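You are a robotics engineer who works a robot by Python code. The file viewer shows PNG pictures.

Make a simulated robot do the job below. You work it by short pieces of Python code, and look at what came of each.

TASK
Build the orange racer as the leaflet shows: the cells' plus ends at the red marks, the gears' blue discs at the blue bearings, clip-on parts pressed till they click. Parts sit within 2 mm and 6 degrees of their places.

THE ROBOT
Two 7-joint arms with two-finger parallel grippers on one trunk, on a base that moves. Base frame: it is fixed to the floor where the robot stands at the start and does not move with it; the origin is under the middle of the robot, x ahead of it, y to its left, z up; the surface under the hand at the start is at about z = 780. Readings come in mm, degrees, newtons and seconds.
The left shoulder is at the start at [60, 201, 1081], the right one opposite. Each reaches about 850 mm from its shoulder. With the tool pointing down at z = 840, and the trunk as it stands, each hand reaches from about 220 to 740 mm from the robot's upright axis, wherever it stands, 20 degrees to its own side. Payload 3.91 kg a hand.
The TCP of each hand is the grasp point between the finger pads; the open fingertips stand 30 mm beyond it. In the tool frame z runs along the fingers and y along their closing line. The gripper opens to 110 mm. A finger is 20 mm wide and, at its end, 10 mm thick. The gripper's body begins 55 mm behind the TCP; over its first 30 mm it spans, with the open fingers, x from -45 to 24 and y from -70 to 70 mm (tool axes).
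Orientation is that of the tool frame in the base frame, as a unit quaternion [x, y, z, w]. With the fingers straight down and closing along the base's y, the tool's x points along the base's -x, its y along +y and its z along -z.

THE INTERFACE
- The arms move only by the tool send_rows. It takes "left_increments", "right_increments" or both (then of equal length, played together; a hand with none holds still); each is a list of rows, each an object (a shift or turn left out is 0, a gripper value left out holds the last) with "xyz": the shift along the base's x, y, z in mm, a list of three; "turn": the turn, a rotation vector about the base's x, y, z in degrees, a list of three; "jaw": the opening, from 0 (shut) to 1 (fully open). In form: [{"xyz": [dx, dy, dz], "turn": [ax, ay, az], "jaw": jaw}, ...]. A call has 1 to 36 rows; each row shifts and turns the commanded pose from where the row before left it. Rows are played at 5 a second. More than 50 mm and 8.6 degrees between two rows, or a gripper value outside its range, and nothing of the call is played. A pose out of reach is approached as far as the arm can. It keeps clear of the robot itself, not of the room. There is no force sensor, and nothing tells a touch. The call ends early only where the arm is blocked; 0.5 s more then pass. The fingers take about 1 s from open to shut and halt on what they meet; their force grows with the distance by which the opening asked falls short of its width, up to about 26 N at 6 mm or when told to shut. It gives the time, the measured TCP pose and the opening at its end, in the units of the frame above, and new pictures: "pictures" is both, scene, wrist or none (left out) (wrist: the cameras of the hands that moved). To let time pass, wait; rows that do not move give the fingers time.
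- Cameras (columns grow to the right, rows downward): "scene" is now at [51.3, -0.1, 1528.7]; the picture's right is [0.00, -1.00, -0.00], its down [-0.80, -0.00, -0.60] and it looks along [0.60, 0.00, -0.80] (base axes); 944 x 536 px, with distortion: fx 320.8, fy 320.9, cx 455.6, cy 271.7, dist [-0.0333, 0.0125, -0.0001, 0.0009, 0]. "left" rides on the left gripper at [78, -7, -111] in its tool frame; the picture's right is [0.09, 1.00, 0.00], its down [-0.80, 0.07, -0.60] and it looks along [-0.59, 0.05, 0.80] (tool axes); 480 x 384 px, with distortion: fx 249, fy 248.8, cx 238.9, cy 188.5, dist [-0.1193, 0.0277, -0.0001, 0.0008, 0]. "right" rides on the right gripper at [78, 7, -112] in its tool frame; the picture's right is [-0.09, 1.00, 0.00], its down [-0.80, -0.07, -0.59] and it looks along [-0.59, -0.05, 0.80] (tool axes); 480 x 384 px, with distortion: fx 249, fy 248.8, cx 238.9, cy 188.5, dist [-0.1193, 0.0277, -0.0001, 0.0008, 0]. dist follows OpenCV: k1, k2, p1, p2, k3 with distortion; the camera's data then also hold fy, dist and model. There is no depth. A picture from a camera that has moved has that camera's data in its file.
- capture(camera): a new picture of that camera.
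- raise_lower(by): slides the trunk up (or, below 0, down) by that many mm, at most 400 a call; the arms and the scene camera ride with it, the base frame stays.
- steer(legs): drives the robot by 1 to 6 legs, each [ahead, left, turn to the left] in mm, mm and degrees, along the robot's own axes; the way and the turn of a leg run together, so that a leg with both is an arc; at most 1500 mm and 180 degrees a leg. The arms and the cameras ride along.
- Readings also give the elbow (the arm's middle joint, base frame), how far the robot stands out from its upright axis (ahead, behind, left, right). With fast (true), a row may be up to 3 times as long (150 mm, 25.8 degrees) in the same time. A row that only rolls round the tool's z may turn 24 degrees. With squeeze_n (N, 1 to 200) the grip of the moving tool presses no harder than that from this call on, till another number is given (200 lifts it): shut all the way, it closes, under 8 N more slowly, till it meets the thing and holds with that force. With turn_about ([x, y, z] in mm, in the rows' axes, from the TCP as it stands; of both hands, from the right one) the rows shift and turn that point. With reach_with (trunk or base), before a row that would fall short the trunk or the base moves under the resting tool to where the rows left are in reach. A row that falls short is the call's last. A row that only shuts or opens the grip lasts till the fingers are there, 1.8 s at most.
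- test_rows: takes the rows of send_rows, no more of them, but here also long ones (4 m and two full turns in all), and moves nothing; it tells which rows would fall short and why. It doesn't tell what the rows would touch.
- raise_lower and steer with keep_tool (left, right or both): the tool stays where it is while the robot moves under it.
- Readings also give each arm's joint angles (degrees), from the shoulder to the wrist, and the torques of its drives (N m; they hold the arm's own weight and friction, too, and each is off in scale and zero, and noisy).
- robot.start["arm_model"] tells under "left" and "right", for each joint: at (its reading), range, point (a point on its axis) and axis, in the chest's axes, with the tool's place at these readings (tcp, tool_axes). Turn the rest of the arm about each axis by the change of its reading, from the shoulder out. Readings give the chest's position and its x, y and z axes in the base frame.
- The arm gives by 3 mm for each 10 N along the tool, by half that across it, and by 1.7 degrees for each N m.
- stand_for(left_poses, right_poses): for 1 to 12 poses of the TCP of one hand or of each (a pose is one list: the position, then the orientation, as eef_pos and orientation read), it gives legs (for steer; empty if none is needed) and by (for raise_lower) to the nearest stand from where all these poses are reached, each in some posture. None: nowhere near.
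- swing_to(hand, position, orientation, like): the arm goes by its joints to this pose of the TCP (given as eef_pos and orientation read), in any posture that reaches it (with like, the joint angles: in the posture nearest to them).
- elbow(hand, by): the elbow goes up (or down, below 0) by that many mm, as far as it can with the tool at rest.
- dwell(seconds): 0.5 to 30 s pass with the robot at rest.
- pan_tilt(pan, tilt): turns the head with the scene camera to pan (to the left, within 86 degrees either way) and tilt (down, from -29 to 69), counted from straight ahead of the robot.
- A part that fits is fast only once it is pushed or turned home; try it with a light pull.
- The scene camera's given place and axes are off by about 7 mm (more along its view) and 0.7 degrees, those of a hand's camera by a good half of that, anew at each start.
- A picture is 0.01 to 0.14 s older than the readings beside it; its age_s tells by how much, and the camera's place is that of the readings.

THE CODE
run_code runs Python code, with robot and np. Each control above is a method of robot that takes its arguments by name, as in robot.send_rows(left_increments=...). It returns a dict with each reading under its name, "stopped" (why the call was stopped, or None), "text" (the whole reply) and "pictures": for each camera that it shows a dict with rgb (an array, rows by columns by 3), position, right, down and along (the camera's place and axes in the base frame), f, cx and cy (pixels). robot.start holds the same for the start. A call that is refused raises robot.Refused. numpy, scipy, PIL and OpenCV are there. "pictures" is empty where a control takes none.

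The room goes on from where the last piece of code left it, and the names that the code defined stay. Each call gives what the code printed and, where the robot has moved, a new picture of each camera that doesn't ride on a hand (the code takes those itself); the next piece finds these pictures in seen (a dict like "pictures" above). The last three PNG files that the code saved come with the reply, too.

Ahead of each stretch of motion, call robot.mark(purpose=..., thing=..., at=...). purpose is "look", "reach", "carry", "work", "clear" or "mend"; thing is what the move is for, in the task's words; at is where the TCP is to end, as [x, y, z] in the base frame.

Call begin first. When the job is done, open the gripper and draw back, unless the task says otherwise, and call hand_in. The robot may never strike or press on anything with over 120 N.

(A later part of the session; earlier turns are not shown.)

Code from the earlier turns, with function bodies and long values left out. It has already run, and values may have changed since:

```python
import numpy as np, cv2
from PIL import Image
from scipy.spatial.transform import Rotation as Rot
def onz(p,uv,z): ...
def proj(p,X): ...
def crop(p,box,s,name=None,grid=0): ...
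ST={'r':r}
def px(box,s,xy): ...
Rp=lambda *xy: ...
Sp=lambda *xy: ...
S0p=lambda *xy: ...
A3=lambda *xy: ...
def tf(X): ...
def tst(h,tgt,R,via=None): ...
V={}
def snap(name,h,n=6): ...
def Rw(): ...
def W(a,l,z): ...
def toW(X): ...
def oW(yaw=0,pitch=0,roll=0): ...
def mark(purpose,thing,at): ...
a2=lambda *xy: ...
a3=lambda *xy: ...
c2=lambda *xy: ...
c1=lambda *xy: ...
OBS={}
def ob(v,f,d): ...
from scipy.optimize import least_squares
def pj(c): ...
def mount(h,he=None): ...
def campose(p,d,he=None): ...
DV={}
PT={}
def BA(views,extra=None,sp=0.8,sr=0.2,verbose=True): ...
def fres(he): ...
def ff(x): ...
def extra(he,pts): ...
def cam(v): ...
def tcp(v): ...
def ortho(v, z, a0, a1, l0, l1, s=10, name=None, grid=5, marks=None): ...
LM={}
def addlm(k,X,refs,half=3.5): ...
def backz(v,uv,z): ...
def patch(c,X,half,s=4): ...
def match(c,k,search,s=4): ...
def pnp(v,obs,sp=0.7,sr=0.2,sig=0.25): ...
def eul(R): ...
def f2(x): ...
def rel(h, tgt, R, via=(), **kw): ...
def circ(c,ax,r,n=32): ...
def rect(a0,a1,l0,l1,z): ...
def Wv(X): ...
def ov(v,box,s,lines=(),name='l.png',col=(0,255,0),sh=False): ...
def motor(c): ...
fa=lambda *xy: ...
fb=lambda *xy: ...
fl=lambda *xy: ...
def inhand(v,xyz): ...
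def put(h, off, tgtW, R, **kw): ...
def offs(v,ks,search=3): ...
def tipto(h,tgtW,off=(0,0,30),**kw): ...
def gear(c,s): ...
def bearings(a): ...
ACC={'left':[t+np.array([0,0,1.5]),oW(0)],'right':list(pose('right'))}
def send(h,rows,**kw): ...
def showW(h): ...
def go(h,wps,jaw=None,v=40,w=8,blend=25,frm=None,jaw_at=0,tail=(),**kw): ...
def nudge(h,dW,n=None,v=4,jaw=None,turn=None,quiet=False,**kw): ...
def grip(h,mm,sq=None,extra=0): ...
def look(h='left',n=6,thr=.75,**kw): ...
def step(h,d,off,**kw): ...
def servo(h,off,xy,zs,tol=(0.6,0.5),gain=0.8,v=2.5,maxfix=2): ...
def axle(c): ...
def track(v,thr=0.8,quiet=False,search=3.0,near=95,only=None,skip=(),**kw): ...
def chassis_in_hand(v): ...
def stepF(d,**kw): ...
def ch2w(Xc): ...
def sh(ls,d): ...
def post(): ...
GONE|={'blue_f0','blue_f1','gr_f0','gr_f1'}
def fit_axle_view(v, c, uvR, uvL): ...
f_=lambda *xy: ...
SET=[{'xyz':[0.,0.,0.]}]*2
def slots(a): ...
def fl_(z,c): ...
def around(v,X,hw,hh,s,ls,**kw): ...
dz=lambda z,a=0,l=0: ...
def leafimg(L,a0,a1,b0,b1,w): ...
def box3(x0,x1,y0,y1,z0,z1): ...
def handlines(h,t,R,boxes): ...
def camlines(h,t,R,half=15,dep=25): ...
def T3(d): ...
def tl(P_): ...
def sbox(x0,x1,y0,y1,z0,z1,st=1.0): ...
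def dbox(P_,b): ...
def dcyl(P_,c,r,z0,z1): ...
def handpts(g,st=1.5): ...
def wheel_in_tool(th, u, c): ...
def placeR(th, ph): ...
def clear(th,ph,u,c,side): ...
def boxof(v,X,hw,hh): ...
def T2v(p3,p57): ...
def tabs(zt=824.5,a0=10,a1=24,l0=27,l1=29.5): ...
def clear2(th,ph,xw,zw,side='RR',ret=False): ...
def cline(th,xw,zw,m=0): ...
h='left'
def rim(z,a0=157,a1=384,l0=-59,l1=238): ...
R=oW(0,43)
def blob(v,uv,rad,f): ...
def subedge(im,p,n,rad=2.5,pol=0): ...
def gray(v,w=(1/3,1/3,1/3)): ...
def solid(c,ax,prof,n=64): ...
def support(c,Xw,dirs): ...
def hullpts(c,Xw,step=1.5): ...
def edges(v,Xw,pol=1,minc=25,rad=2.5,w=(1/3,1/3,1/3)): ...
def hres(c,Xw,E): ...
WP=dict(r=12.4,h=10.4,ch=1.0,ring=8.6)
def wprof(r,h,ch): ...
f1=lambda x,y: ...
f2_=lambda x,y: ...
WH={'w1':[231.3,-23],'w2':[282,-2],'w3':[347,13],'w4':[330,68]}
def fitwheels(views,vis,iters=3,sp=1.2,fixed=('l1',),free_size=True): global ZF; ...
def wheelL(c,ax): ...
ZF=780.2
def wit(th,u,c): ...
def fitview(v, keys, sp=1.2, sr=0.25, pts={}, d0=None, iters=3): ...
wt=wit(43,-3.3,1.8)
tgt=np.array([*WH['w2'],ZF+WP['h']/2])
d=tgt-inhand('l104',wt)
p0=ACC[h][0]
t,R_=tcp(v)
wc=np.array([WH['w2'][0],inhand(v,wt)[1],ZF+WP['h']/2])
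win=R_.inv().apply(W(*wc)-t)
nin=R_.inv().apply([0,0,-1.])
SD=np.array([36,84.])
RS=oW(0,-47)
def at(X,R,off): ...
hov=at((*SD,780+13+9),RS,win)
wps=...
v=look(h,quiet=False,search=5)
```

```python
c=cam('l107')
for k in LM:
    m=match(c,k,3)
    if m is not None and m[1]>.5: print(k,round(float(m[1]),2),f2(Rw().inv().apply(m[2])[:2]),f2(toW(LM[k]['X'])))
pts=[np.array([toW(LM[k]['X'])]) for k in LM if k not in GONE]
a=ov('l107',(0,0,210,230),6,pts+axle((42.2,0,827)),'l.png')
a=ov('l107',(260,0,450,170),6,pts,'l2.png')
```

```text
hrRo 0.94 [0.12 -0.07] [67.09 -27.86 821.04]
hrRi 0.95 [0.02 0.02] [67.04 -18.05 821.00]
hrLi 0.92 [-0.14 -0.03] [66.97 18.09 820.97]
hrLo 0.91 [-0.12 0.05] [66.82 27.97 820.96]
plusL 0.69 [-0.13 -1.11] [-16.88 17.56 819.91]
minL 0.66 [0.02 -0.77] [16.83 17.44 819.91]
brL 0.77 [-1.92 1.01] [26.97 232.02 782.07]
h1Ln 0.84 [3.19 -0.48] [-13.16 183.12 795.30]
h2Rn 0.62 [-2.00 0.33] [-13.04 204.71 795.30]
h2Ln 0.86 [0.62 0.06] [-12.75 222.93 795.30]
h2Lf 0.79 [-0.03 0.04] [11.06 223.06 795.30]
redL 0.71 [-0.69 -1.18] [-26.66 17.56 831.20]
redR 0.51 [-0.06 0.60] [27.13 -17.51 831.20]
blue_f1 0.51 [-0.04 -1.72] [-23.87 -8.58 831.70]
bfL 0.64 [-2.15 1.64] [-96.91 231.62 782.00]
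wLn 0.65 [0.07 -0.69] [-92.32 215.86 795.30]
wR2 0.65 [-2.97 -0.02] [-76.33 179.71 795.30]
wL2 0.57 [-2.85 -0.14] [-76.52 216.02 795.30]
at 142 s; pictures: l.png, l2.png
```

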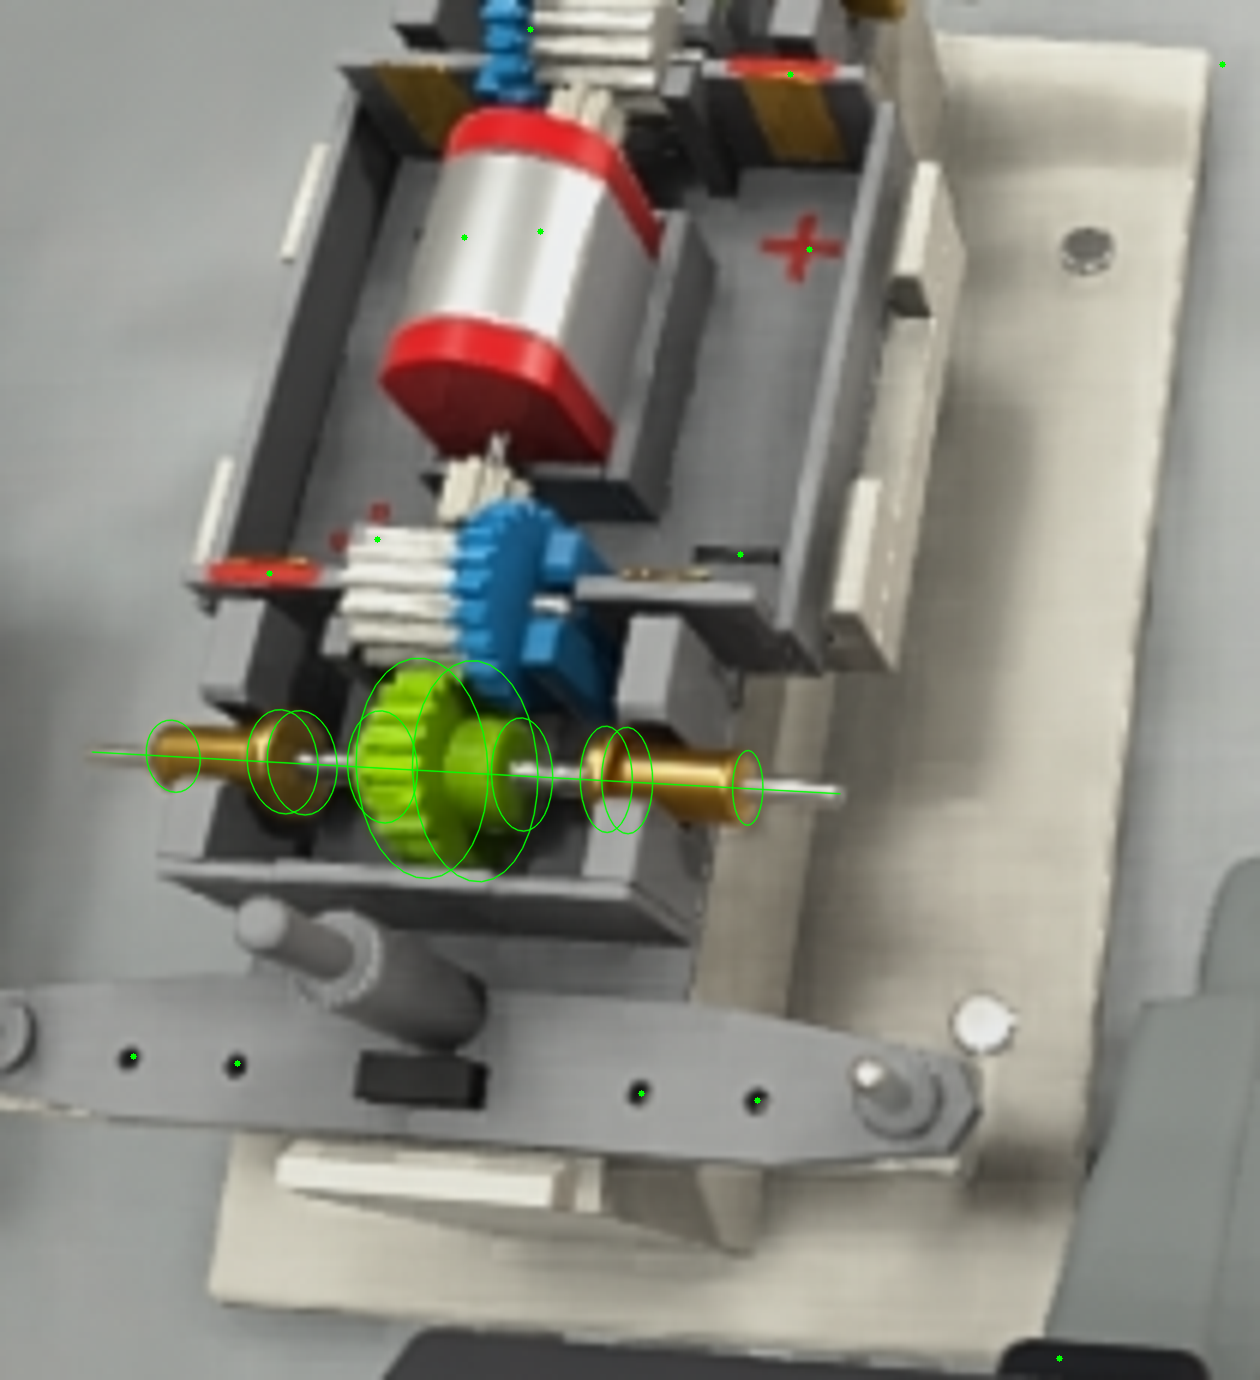

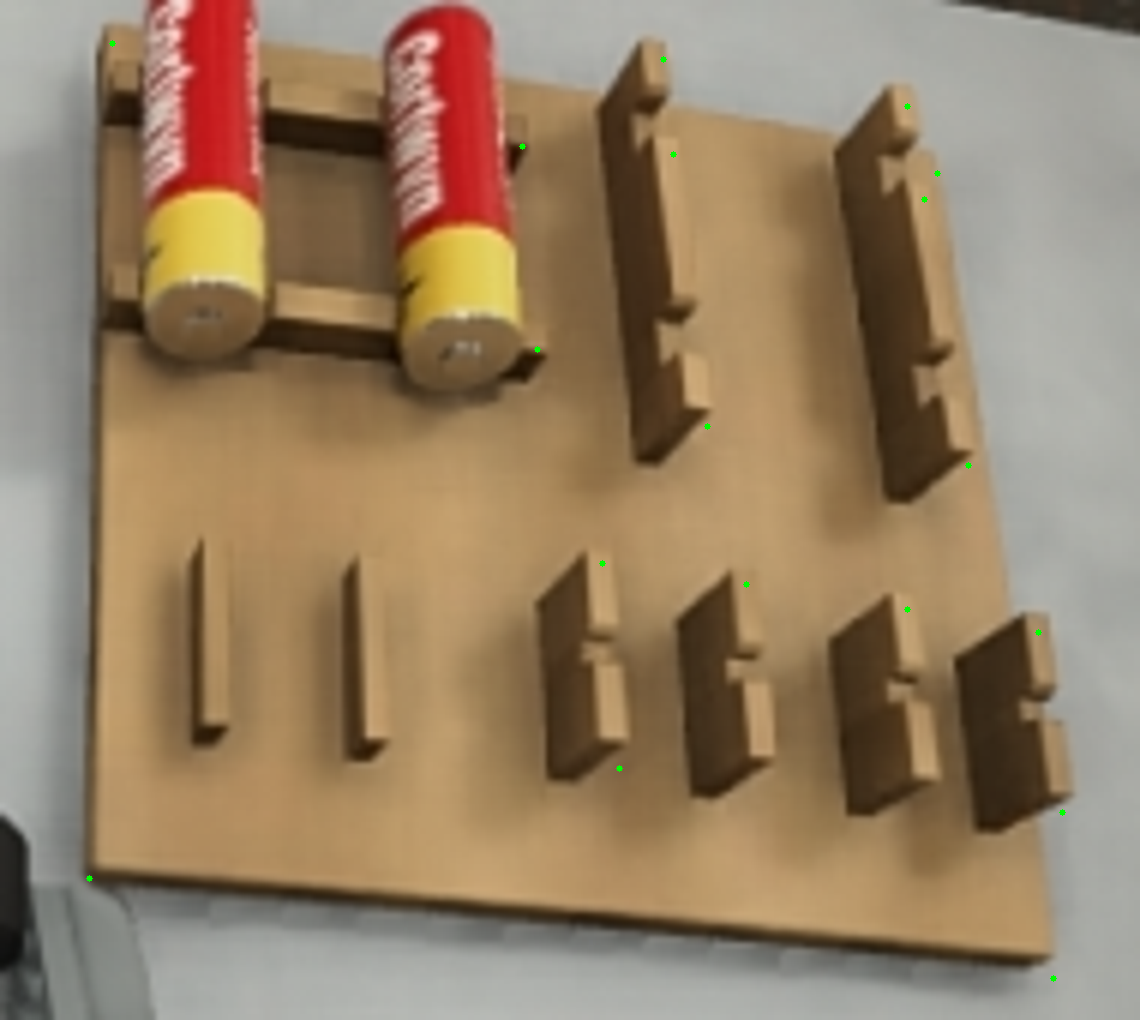

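```python
fa=lambda x,y:np.array(px((0,0),6,(x,y))); fb=lambda x,y:np.array(px((260,0),6,(x,y)))
o={'brR':fb(88,868),'brL':fb(1053,957),'bfR':fb(106,26),'plfL':fa(1210,51),'hrRo':fa(128,1058),'hrRi':fa(236,1066),'hrLi':fa(639,1093),'hrLo':fa(756,1102),'plusL':fa(801,248),'minL':fa(737,555),'redL':fa(782,67),'redR':fa(265,575)}
e,sd=pnp('l107',o,sp=3,sr=.5)
print({k:f2(x) for k,x in e.items()},f2(Rw().inv().apply(DV['l107'][:3])),f2(DV['l107'][3:]),sd)
print(f2(inhand('l107',win)),f2(eul(tcp('l107')[1])), V['l107']['R'].as_quat())
print({k:list(OBS[k]) for k in OBS})
c=cam('l102')
print([ (k,f2(Rw().inv().apply(match(c,k,2)[2])[:2])) for k in V['l102']['obs']])
```

```text
{'brR': '[-0.00 -0.01]', 'brL': '[0.16 0.72]', 'bfR': '[-0.17 0.20]', 'plfL': '[0.51 0.17]', 'hrRo': '[0.67 0.35]', 'hrRi': '[0.10 0.12]', 'hrLi': '[0.25 0.03]', 'hrLo': '[0.14 -0.48]', 'plusL': '[-0.26 -0.74]', 'minL': '[-0.54 -0.63]', 'redL': '[-0.61 0.13]', 'redR': '[-0.49 -0.01]'} [1.19 -0.84 -0.86] [-0.01 -0.34 0.02] [0.1 0.1 0.1]
[38.02 85.41 800.00] [-0.58 -0.01 -46.54] [ 0.2  0.9  0.1 -0.4]
{'hfRo': ['l2', 'l0'], 'hfRi': ['l2', 'l0'], 'hfLi': ['l2', 'l3', 'l0'], 'hfLo': ['l2', 'l3', 'l0'], 'oR0': ['l2'], 'oL0': ['l2', 'l3'], 'oL1': ['l2', 'l3'], 'oR1': ['l2'], 'boss': ['l2', 'l3', 'l0'], 'plusL': ['l2', 'l3', 'l0'], 'plusR': ['l2', 'l3', 'l1', 'l0'], 'minR': ['l2', 'l3'], 'minL': ['l2', 'l3', 'l1', 'l0'], 'hrRo': ['l2', 'l3', 'l1', 'l0'], 'hrRi': ['l2', 'l3', 'l1', 'l0'], 'hrLi': ['l2', 'l3', 'l1', 'l0'], 'hrLo': ['l2', 'l3', 'l1', 'l0'], 'sfR': ['l2'], 'sfL': ['l2', 'l3', 'l0'], 'srR': ['l2', 'l1'], 'srL': ['l2', 'l3', 'l1', 'l0'], 'pkfR': ['l2', 'l3'], 'pkfL': ['l2', 'l3'], 'pkrL': ['l2', 'l3'], 'pkrR': ['l2', 'l3'], 'pfR': ['l2'], 'pfL': ['l2', 'l3'], 'prR': ['l2', 'l3'], 'prL': ['l2', 'l3'],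 'prC': ['l2', 'l3'], 'blue_f0': ['l2', 'l3'], 'blue_f1': ['l2', 'l3'], 'blue_fs': ['l2', 'l3'], 'gr_f0': ['l2', 'l3'], 'gr_f1': ['l2', 'l3'], 'blue_r0': ['l2', 'l3'], 'blue_r1': ['l2', 'l3'], 'gr_r1': ['l2', 'l3'], 'redL': ['l2', 'l3'], 'redR': ['l2', 'l3'], 'axfL0': ['l2', 'l3'], 'axfL1': ['l2', 'l3'], 'axfR1': ['l2', 'l3'], 'axfLs': ['l2', 'l3'], 'plrL': ['l2', 'l3', 'l1', 'l0'], 'brR': ['l2', 'l3', 'l1', 'l0'], 'brL': ['l2', 'l3', 'l1', 'l0'], 'motf': ['l2', 'l3'], 'motr': ['l2', 'l3'], 'ax2R': ['l2', 'l3'], 'ax1R': ['l2', 'l3'], 'plfL': ['l0', 'l2'], 'bfR': ['l0', 'l2'], 'h1Rn': ['l2', 'l3', 'l11'], 'h1Rf': ['l2', 'l3', 'l11'], 'h1Ln': ['l2', 'l3', 'l11'], 'h2Rn': ['l2', 'l3', 'l11'], 'h2Ln': ['l2', 'l3', 'l11'], 'h2Lf': ['l2', 'l11'], 'ahRf': ['l2', 'l3', 'l11'], 'ahLf': ['l3', 'l11'], 'stR': ['l2', 'l40'], 'stL': ['l2', 'l3', 'l40'], 'w1': ['l104', 'l103', 'l1'], 'w2': ['l104', 'l103', 'l1'], 'w3': ['l104', 'l103', 'l1'], 'w4': ['l104', 'l1'], 'c1a': ['l104', 'l103'], 'c1b': ['l104', 'l103'], 'c1c': ['l104', 'l103'], 'c1d': ['l104', 'l103'], 'r1': ['l104', 'l103', 'l1']}
[('hfLi', '[-0.00 0.00]'), ('hfLo', '[0.04 0.00]'), ('hrLi', '[-0.11 -0.02]'), ('hrLo', '[-0.04 -0.05]'), ('plusL', '[-0.14 -0.08]'), ('plusR', '[0.00 -0.05]'), ('minL', '[0.02 -0.04]'), ('minR', '[0.12 0.25]'), ('oR1', '[-0.38 0.24]'), ('oL0', '[-0.08 -0.19]'), ('oL1', '[0.05 0.04]'), ('brR', '[0.41 0.13]'), ('redL', '[0.04 -0.13]'), ('redR', '[0.14 0.27]')]
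at 142 s; pictures: none, as the robot has not moved
```

```python
print(ST['r']['left_joint torques'])
r=send(h,[dz(-3.5),dz(-2.5),dz(-1.5),dz(-.9)]+list(SET)); showW(h)
# landmarks for this side view
for k in ('brR','brL','bfR','plfL','hrRo','hrRi','hrLi','hrLo','plusL','minL','redL','redR'):
    X=onz(cam('l107'),[o[k]],LM[k]['X'][2])[0]; addlm('S_'+k,X,['l107'],3.5)
for k,uv in (('S_sfL',fa(1087,248)),('S_srL',fa(981,1022))): addlm(k,onz(cam('l107'),[uv],783.3)[0],['l107'],4.5)
SK=[k for k in LM if k.startswith('S_')]; GONE|=set(SK)
def lookS(keys,**kw):
    g=set(keys)&GONE; GONE.difference_update(g)
    try: return look(h,only=keys,near=999,sp=2.5,sr=.5,**kw)
    finally: GONE.update(g)
v=lookS(SK,search=5); print(f2(inhand(v,win)),V[v]['err'])
crop(V[v],(190,110,300,190),10,'l.png')
```

```text
[-4.92, -12.92, 1.86, -2.31, 0.17, 0.73, -0.01]
left W [ 62.9  85.2 808.6] ypr [ -0.4  -0.1 -47.3] err [1.2 1.2 3. ] gap 24.9 q [3.2, 71.9, 10.4, 74.9, -19.8, 85.1, 24.7] tq [-4.59, -10.02, 1.21, -2.85, -0.2, -1.33, 0.0] t 142.8
l108 tip [41.28 84.58 786.64] ypr [-0.56 0.03 -46.96] sd [0.06 0.07 0.10] d [-0.02 -0.89 -1.48 -0.00 -0.40 -0.18] n 13 bad [] rms [0.06]
[37.49 84.61 795.06] [ 1.5  0.4  1.5  0.  -0.  -0.6]
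at 143 s; pictures: scene, l.png
```

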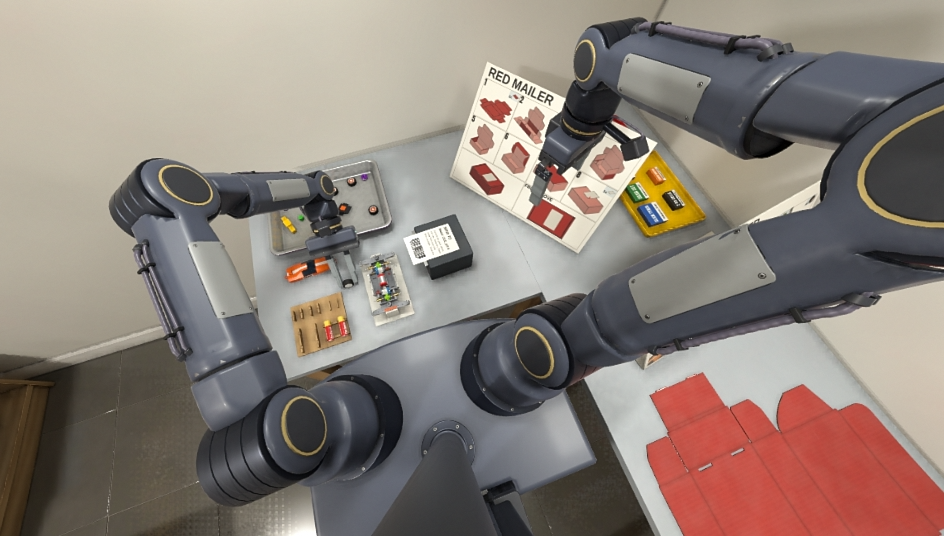

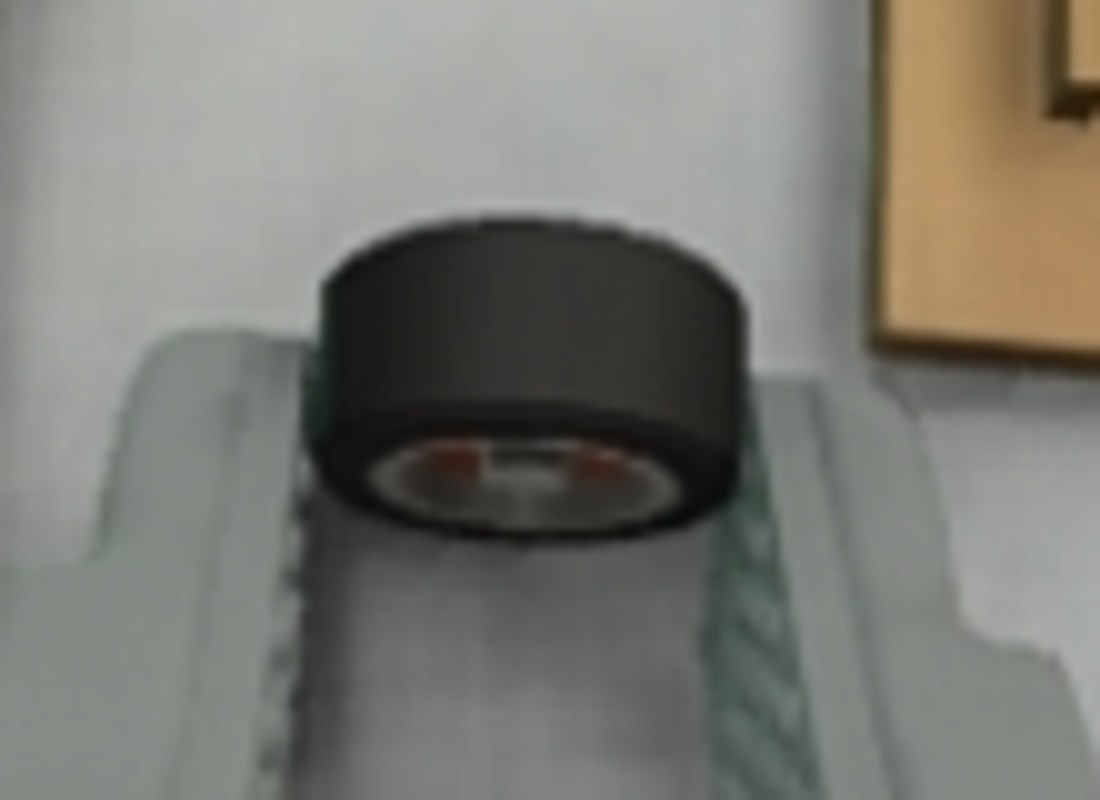

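```python
r=send(h,[dz(3.2),{'xyz':[0.,0,0]},{'jaw':31/110}]); showW(h)
v=lookS(SK,search=3); print(f2(inhand(v,win)),V[v]['err'])
ov(v,(190,110,300,190),10,wheelL((37.5,84.6,792),(1,0,0)),'l.png')
```

```text
left W [ 62.7  85.1 809.1] ypr [ -0.7   0.1 -46.9] err [0.9 1.1 0.3] gap 31.1 q [3.1, 71.5, 10.4, 75.3, -19.8, 84.7, 24.9] tq [-5.54, -12.55, 2.03, -2.53, 0.25, 0.83, 0.03] t 143.9
l109 tip [41.12 84.49 787.04] ypr [-0.58 0.04 -46.72] sd [0.06 0.07 0.10] d [0.01 -0.91 -1.49 -0.11 -0.15 0.11] n 13 bad [] rms [0.06]
[37.30 84.52 795.45] [ 1.2  0.2 -1.2  0.  -0.3 -0.6]
at 144 s; pictures: scene, l.png
```

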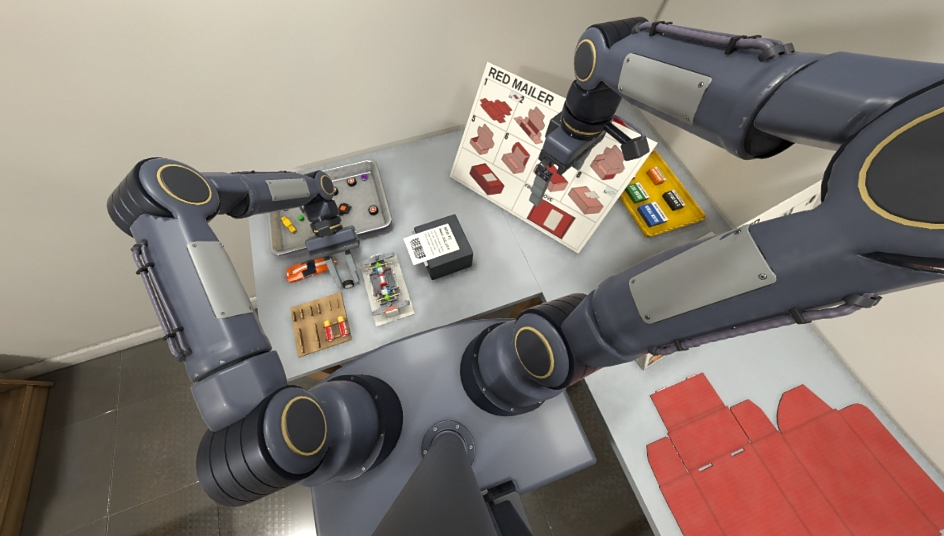

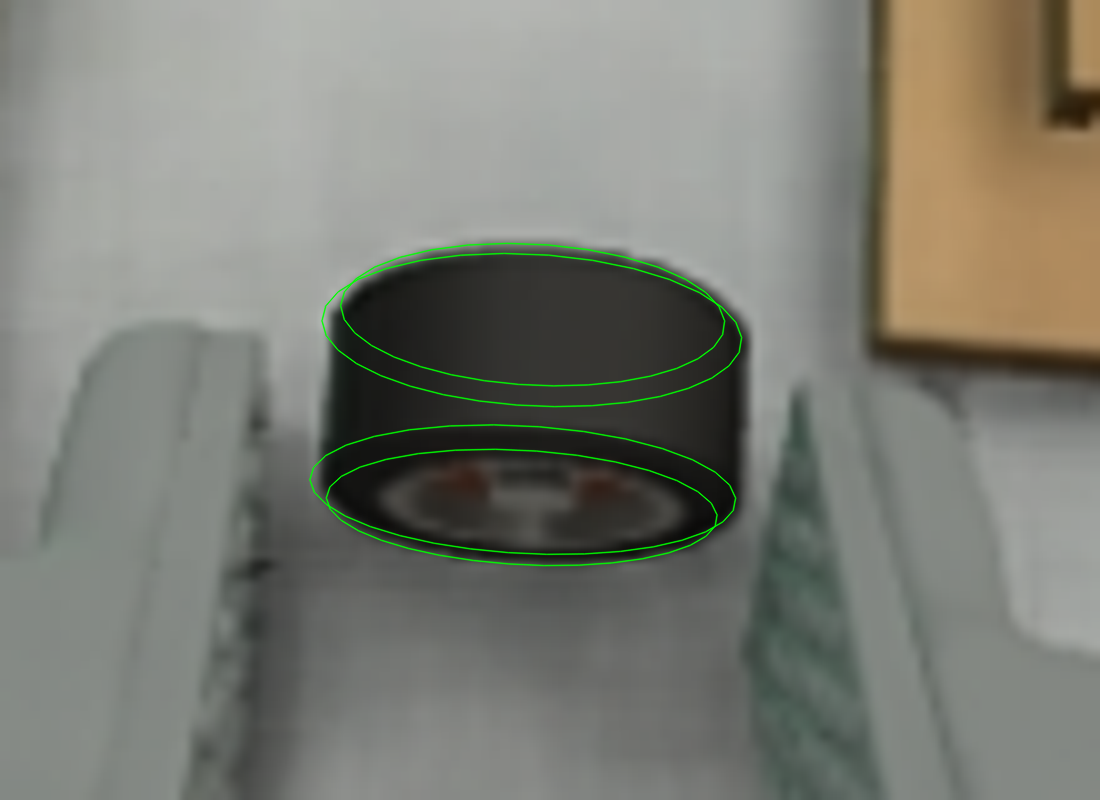

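```python
W2=np.array([10.3,0,26.5]); R0=oW(0)
wc=np.array([37.5,85.0,792.0])
mark('reach','first wheel',at(wc,R0,W2))
Rm=oW(0,-24)
r=go(h,[(at(wc+[0,-.3,2],Rm,(9.5,0,28)),Rm),(at(wc+[0,-.3,0],R0,W2),R0)],v=8,w=7,blend=6,tail=SET)
v=look(h,quiet=False); print(f2(inhand(v,W2)),V[v]['err'],list(V[v]['obs']))
a=ov(v,(190,110,300,190),10,wheelL(wc,(1,0,0)),'l2.png'); crop(V[v],(0,0,480,260),3,'l.png')
```

```text
left W [ 47.6  86.6 817.6] ypr [-0.3  0.3 -0.2] err [-0.2  1.9 -0.9] gap 31.1 q [-12.1, 49.1, -3.6, 116.6, -45.3, 24.7, 53.0] tq [-4.14, -9.39, 1.26, -2.43, 0.06, -0.01, -0.01] t 146.0
l110 tip [47.65 85.81 787.25] ypr [-0.11 0.31 -0.01] sd [0.09 0.08 0.08] d [-0.31 -0.89 -0.35 -0.06 -0.15 0.17] n 6 bad ['minL', 'brL', 'h1Rn', 'redL'] rms [0.17]
[37.35 85.81 790.75] [-0.1  0.9 -1.3  0.3  0.  -0.1] ['hrRo', 'hrRi', 'hrLi', 'hrLo', 'h2Rn', 'h2Lf']
at 146 s; pictures: scene, l2.png, l.png
```

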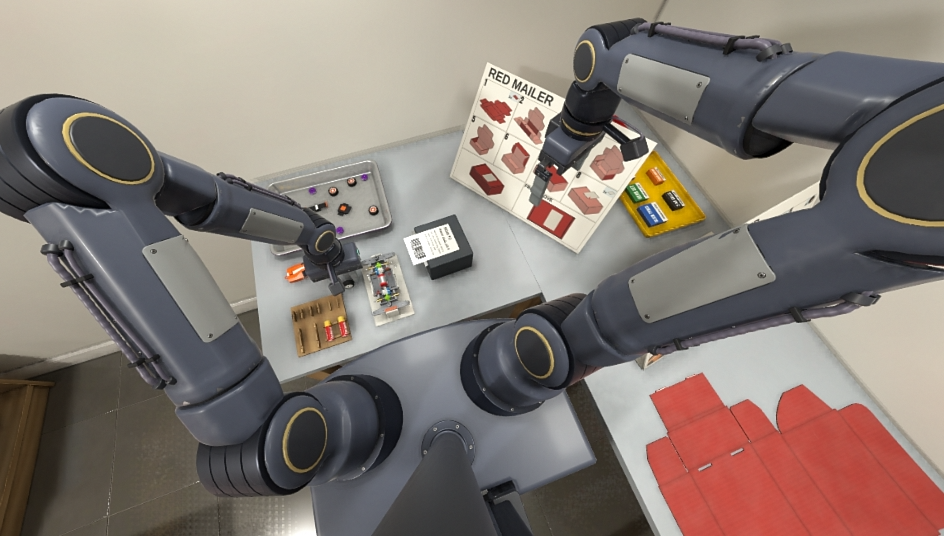

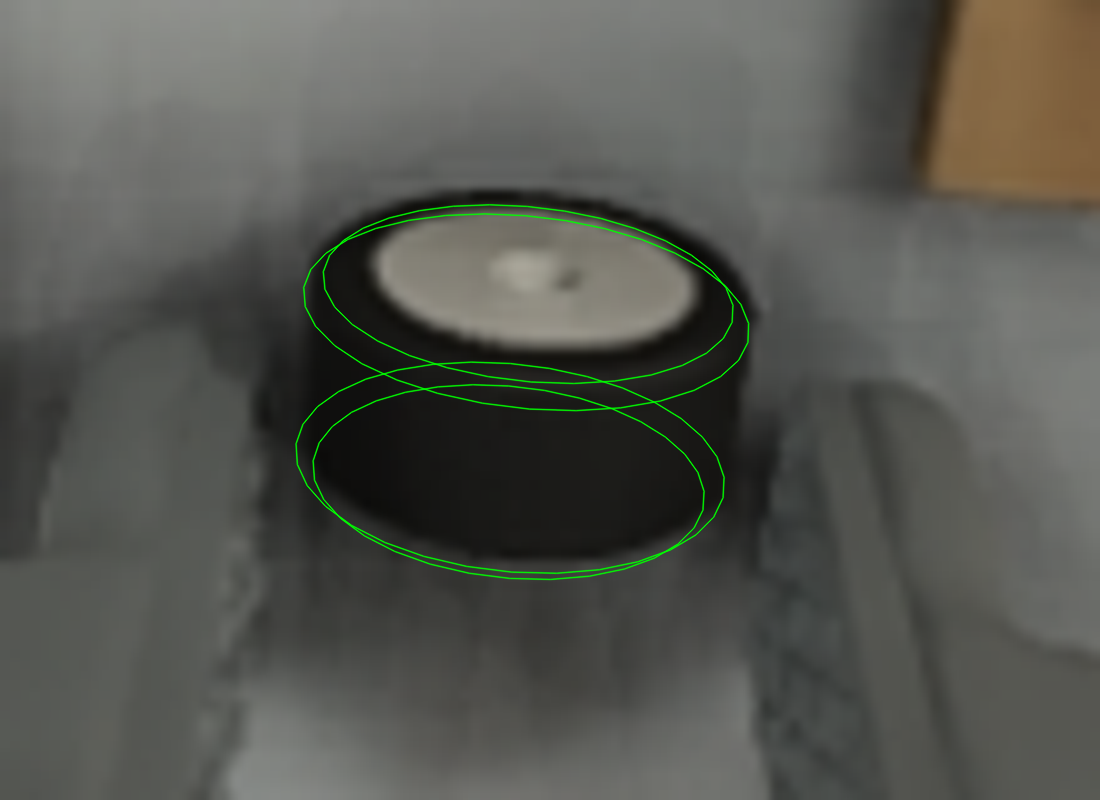

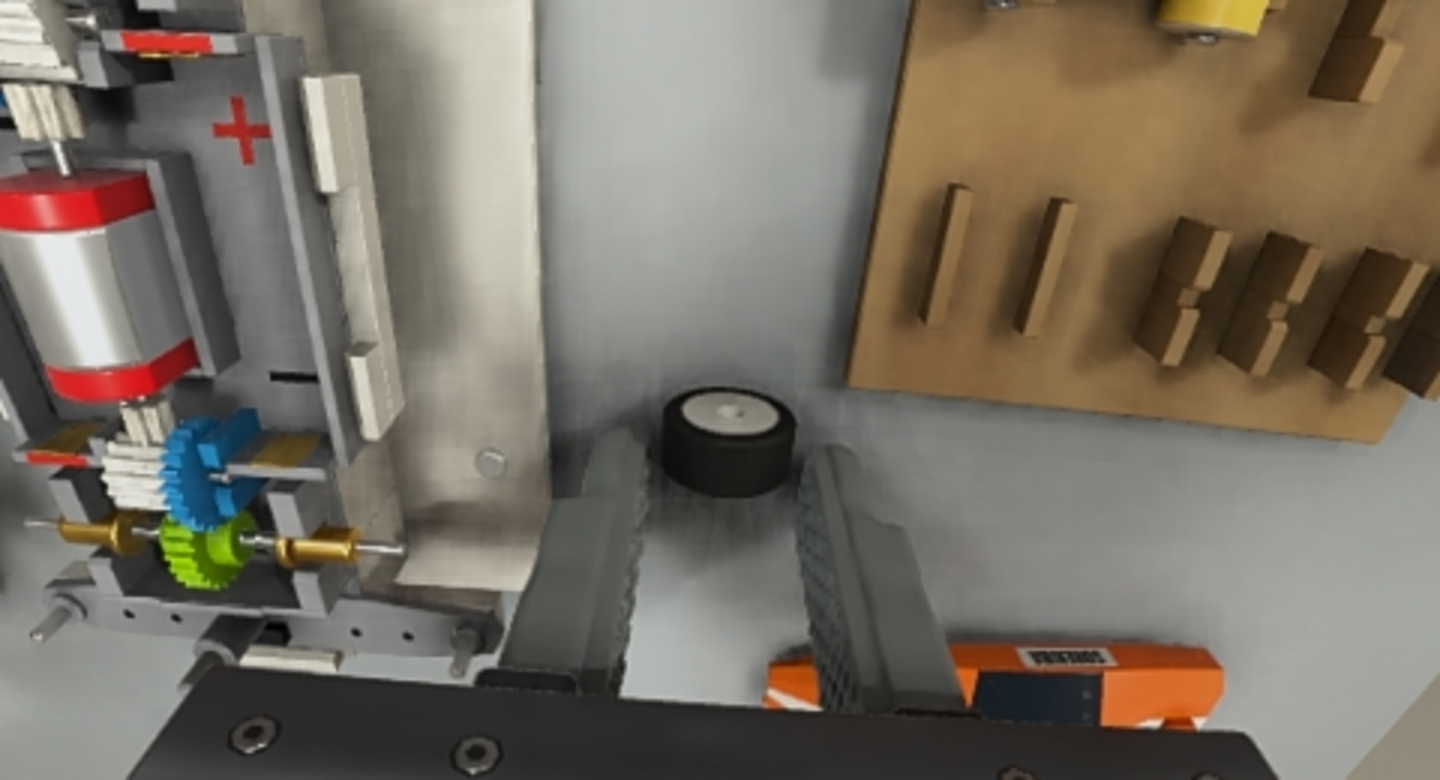

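```python
f3=lambda x,y:np.array(px((0,0),3,(x,y)))
o={'brR':f3(848,386),'brL':f3(1378,442),'hrRo':f3(130,614),'hrRi':f3(177,618),'hrLi':f3(356,632),'hrLo':f3(408,636),'plusL':f3(243,131),'minL':f3(295,377),'redL':f3(167,42),'redR':f3(57,459),'S_srL':f3(491,463)}
o.update({k:V['l110']['obs'][k] for k in('hrRo','hrRi','hrLi','hrLo')})
e,sd=pnp('l110',o,sp=2,sr=.3)
print({k:f2(x) for k,x in e.items()},f2(Rw().inv().apply(DV['l110'][:3])),f2(DV['l110'][3:]),f2(inhand('l110',W2)))
def wsolid(c,ax): return solid(c,ax,wprof(WP['r'],WP['h'],WP['ch']))
def axv(yaw,pit=0): return Rot.from_euler('zy',[yaw,pit],degrees=True).apply([1,0,0])
def fitw(views,x0,disc=()):
    x=np.array(x0,float)
    for it in range(3):
        E={v:edges(v,wsolid(x[:3],axv(x[3])),minc=35,rad=3) for v in views}
        D={v:edges(v,circ(x[:3]-axv(x[3])*x[5],axv(x[3]),x[4]),pol=-1,minc=50,rad=3) for v in disc}
        f=lambda x:np.concatenate([hres(cam(v),wsolid(x[:3],axv(x[3])),E[v]) for v in views]+[hres(cam(v),circ(x[:3]-axv(x[3])*x[5],axv(x[3]),x[4],64),D[v]) for v in disc]+[[x[3]/20,(x[4]-9)/5,(x[5]-6)/3]])
        s=least_squares(f,x,loss='soft_l1',f_scale=.3);x=s.x
    return x,s.cost,len(s.fun)
x,c_,n_=fitw(['l109','l110'],[36.8,85.3,791.5,0,9,6],['l110']); print(x.round(2).tolist(),c_,n_)
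t,R_=tcp('l110'); print(R_.inv().apply(W(*x[:3])-t))
ims=[ov(v,(205,115,285,185),9,wheelL(x[:3],axv(x[3]))+[circ(x[:3]-axv(x[3])*x[5],axv(x[3]),x[4])],None) for v in('l109','l110')]
Image.fromarray(np.hstack(ims)).save('l.png')
```

```text
{'brR': '[-0.99 -1.08]', 'brL': '[-0.10 0.58]', 'hrRo': '[0.20 0.22]', 'hrRi': '[0.27 0.25]', 'hrLi': '[0.21 0.16]', 'hrLo': '[0.00 -0.00]', 'plusL': '[-0.33 -0.57]', 'minL': '[-0.55 -0.48]', 'redL': '[0.05 0.06]', 'redR': '[0.04 -0.05]', 'S_srL': '[-0.16 -0.15]'} [0.23 -1.29 -0.52] [0.01 0.01 0.10] [37.50 85.48 790.61]
[37.1, 85.15, 790.77, 0.61, 9.22, 5.86] 2.467056759798212 158
[10.7 -0.3 26.3]
at 146 s; pictures: l.png
```

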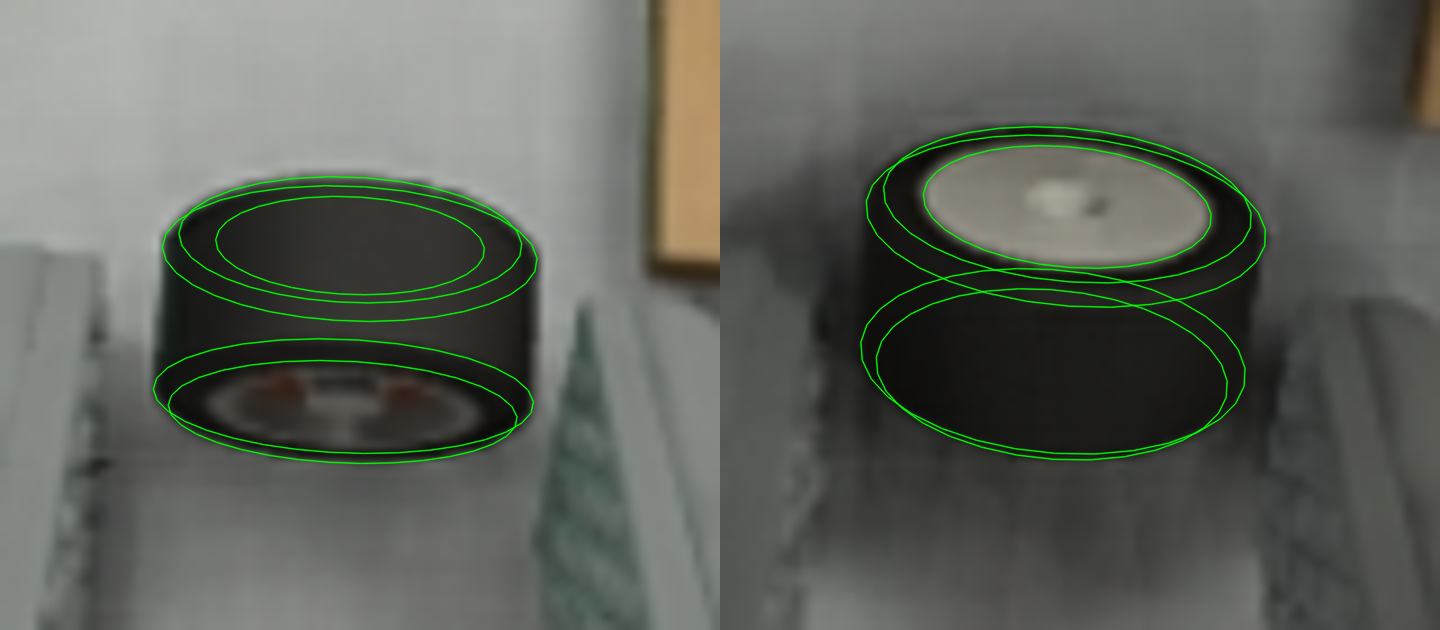

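```python
for k in o: addlm('T_'+k,onz(cam('l110'),[o[k]],LM[k]['X'][2])[0],['l110'],3.5 if 'sr' not in k else 4.5)
TK=[k for k in LM if k.startswith('T_')]; GONE|=set(TK)
grip(h,0,26)
v=lookS(TK,search=3)
WP.update(rd=9.22,zd=5.86); ZS=790.8
def fitheld(v,x0,z=None):
    # wheel standing on the table / held: centre (a,l), yaw, pitch from the pale disc and the outline
    x=np.array(x0,float)
    for it in range(3):
        g=lambda x:(np.array([x[0],x[1],z]),axv(x[2],x[3]))
        c_,ax=g(x); E=edges(v,wsolid(c_,ax),minc=35,rad=2.5); D=edges(v,circ(c_-ax*WP['zd'],ax,WP['rd']),pol=-1,minc=50,rad=3)
        def f(x):
            c_,ax=g(x); return np.concatenate([hres(cam(v),wsolid(c_,ax),E)*.5,hres(cam(v),circ(c_-ax*WP['zd'],ax,WP['rd'],64),D),x[2:]/10])
        s=least_squares(f,x,loss='soft_l1',f_scale=.3);x=s.x
    c_,ax=g(x); t,R_=tcp(v)
    print('wheel',f2(x),'cost',round(s.cost,2),len(s.fun)); return R_.inv().apply(W(*c_)-t),R_.inv().apply(Rw().apply(-ax)),c_,ax
win,nin,c_,ax=fitheld(v,[37.1,85.5,0,0],ZS); print(f2(win),nin.round(3).tolist())
ov(v,(205,115,285,185),12,wheelL(c_,ax)+[circ(c_-ax*WP['zd'],ax,WP['rd']),circ(c_-ax*WP['zd'],ax,2.6)],'l.png')
```

```text
left W [ 47.8  85.6 817.6] ypr [-0.3  0.3 -0.3] err [-0.   0.9 -0.9] gap 24.8 q [-12.1, 49.2, -3.5, 116.3, -45.1, 25.0, 52.9] tq [-4.18, -9.34, 0.96, -1.87, 0.0, -0.08, 0.04] t 147.2
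l111 tip [48.61 85.01 787.15] ypr [-0.17 0.37 -0.22] sd [0.07 0.06 0.08] d [0.63 -1.03 -0.45 0.04 -0.08 0.11] n 11 bad [] rms [0.10]
wheel [36.98 85.03 -0.19 -0.11] cost 0.9 95
[11.65 0.02 26.39] [1.0, 0.0, 0.006]
at 147 s; pictures: scene, l.png
```

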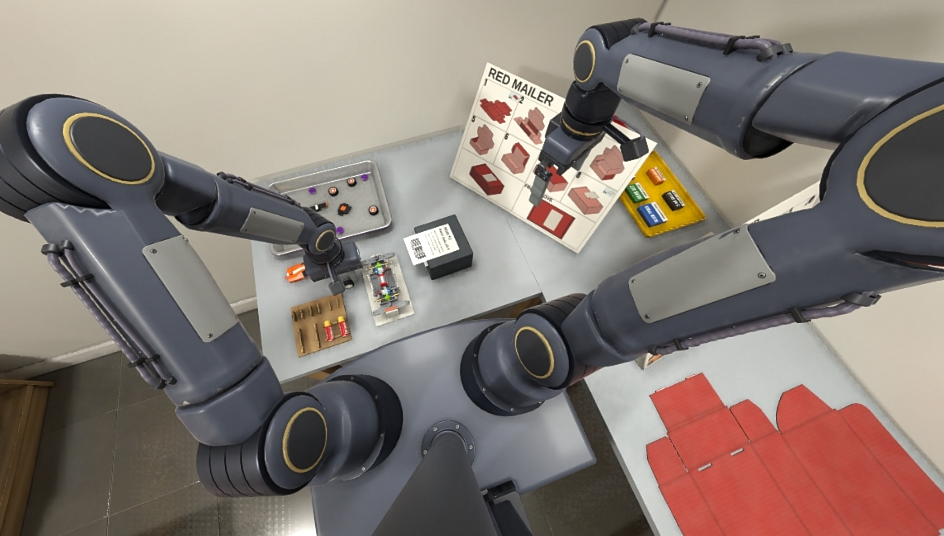

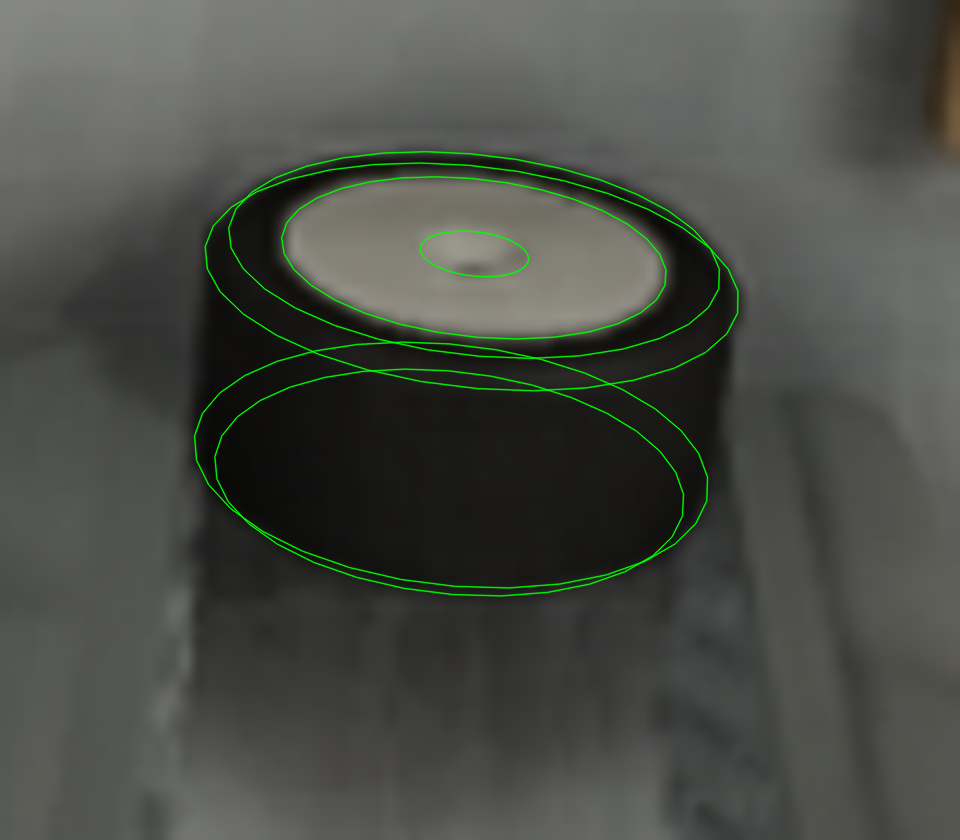

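```python
def RP(yaw,ph): return Rw()*Rot.from_rotvec([0,-ph,0],degrees=True)*Rw().inv()*oW(yaw)
RA=RP(90,28); print(Rw().inv().apply(RA.apply(np.eye(3))).round(2))
mark('carry','first wheel',at((42.2,31.5,827),RA,win))
R1=RP(25,5);R2=RP(80,25)
r=go(h,[(at((38,80,815),R1,win),R1),(at((42,58,828),R2,win),R2),(at((42.2,44,827.3),RA,win),RA)],v=14,w=7,blend=10,tail=SET)
v=look(h,quiet=False,search=5,sp=2,sr=.4); print(f2(inhand(v,win)),V[v]['err'],list(V[v]['obs']))
crop(V[v],(0,0,480,260),3,'l.png')
```

```text
[[-0.  -1.  -0. ]
 [-0.9  0.  -0.5]
 [ 0.5  0.  -0.9]]
left W [ 28.1  56.6 849.3] ypr [ 89.5 -27.3   0.4] err [-1.7  0.9 -1.3] gap 24.9 q [-56.9, 57.7, -38.1, 135.8, 1.5, -19.1, 121.3] tq [-3.23, -8.02, -1.58, -0.84, 0.12, -0.59, -0.01] t 150.8
l112 tip [42.47 55.16 821.59] ypr [89.84 -27.14 0.10] sd [0.10 0.06 0.28] d [0.20 -1.56 -1.02 -0.19 0.27 0.19] n 6 bad ['redL'] rms [0.16]
[40.79 43.51 824.77] [-1.  -0.5 -2.3  0.1  0.9 -0.1] ['hrRi', 'hrLi', 'hrLo', 'minL', 'minR', 'redR']
at 151 s; pictures: scene, l.png
```

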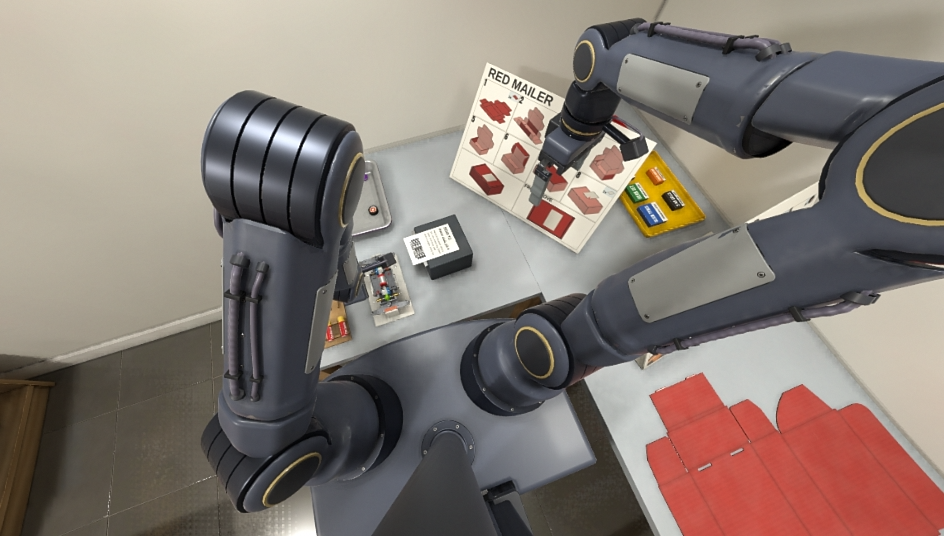

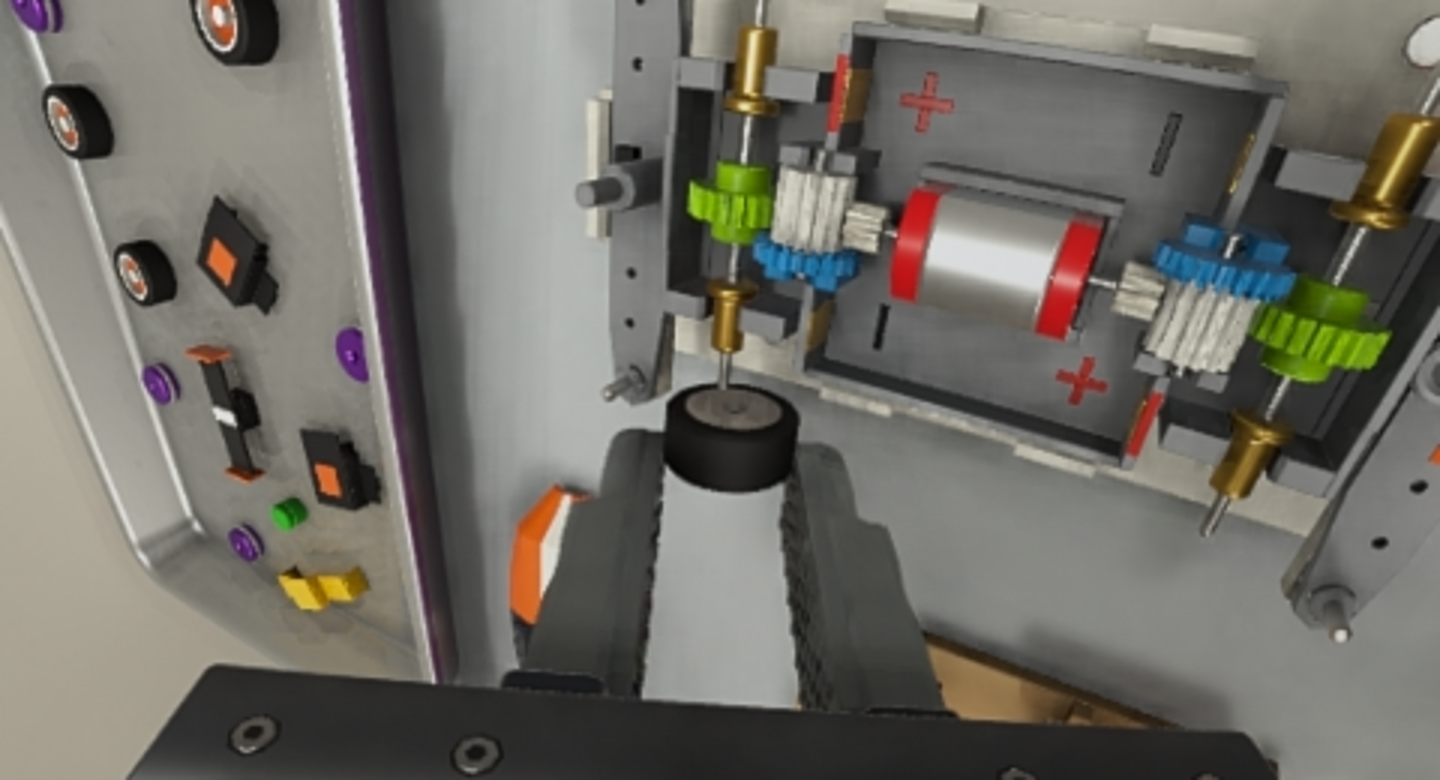

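```python
v='l112'
def refine_marks(v,keys,search=2.5,thr=.55):
    c=cam(v);o={}
    for k in keys:
        m=match(c,k,search)
        if m is not None and m[1]>thr: o[k]=m[0]
    return o
o=refine_marks(v,['hrRi','hrLi','hrLo','hfLi','hfLo','plusL','plusR','minL','minR','redL','redR'])
print({k:f2(x*3+1) for k,x in o.items()})
o.setdefault('hfLi',f3(1419,486));o.setdefault('hfLo',f3(1380,542))
e,sd=pnp(v,o,sp=2,sr=.4);print({k:f2(x) for k,x in e.items()},f2(DV[v]),sd,f2(inhand(v,win)),f2(eul(tcp(v)[1])))
def heldL(v):
    t,R_=tcp(v); c_=toW(t+R_.apply(win)); n=Rw().inv().apply(R_.apply(nin)); return wheelL(c_,n)[2:]+[circ(c_+n*WP['zd'],n,WP['rd']),circ(c_+n*WP['zd'],n,2.6),np.array([c_+n*WP['zd']])]
ov(v,(195,0,300,175),7,axle((42.2,0,827))+[(L,(255,0,0)) for L in heldL(v)],'l.png')
crop(V[v],(215,85,275,155),16,'l2.png')
```

```text
{'hrRi': '[637.54 64.29]', 'hrLi': '[631.50 273.76]', 'hrLo': '[630.16 323.67]', 'hfLi': '[1418.75 486.08]', 'hfLo': '[1379.75 542.40]', 'plusL': '[1080.89 381.30]', 'plusR': '[925.99 102.99]', 'minL': '[881.30 326.74]', 'minR': '[1164.55 144.82]', 'redL': '[1145.32 425.65]', 'redR': '[837.72 92.53]'}
{'hrRi': '[0.01 -0.09]', 'hrLi': '[-0.09 0.05]', 'hrLo': '[0.13 -0.05]', 'hfLi': '[0.04 -0.12]', 'hfLo': '[-0.14 0.07]', 'plusL': '[0.20 0.14]', 'plusR': '[0.23 -0.15]', 'minL': '[0.10 0.46]', 'minR': '[0.06 -0.09]', 'redL': '[-0.79 -0.55]', 'redR': '[-0.32 0.15]'} [0.12 -1.55 -1.03 -0.23 0.15 0.17] [0.1 0.1 0.2] [40.75 43.50 824.79] [89.82 -27.27 0.10]
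at 151 s; pictures: l.png, l2.png
```

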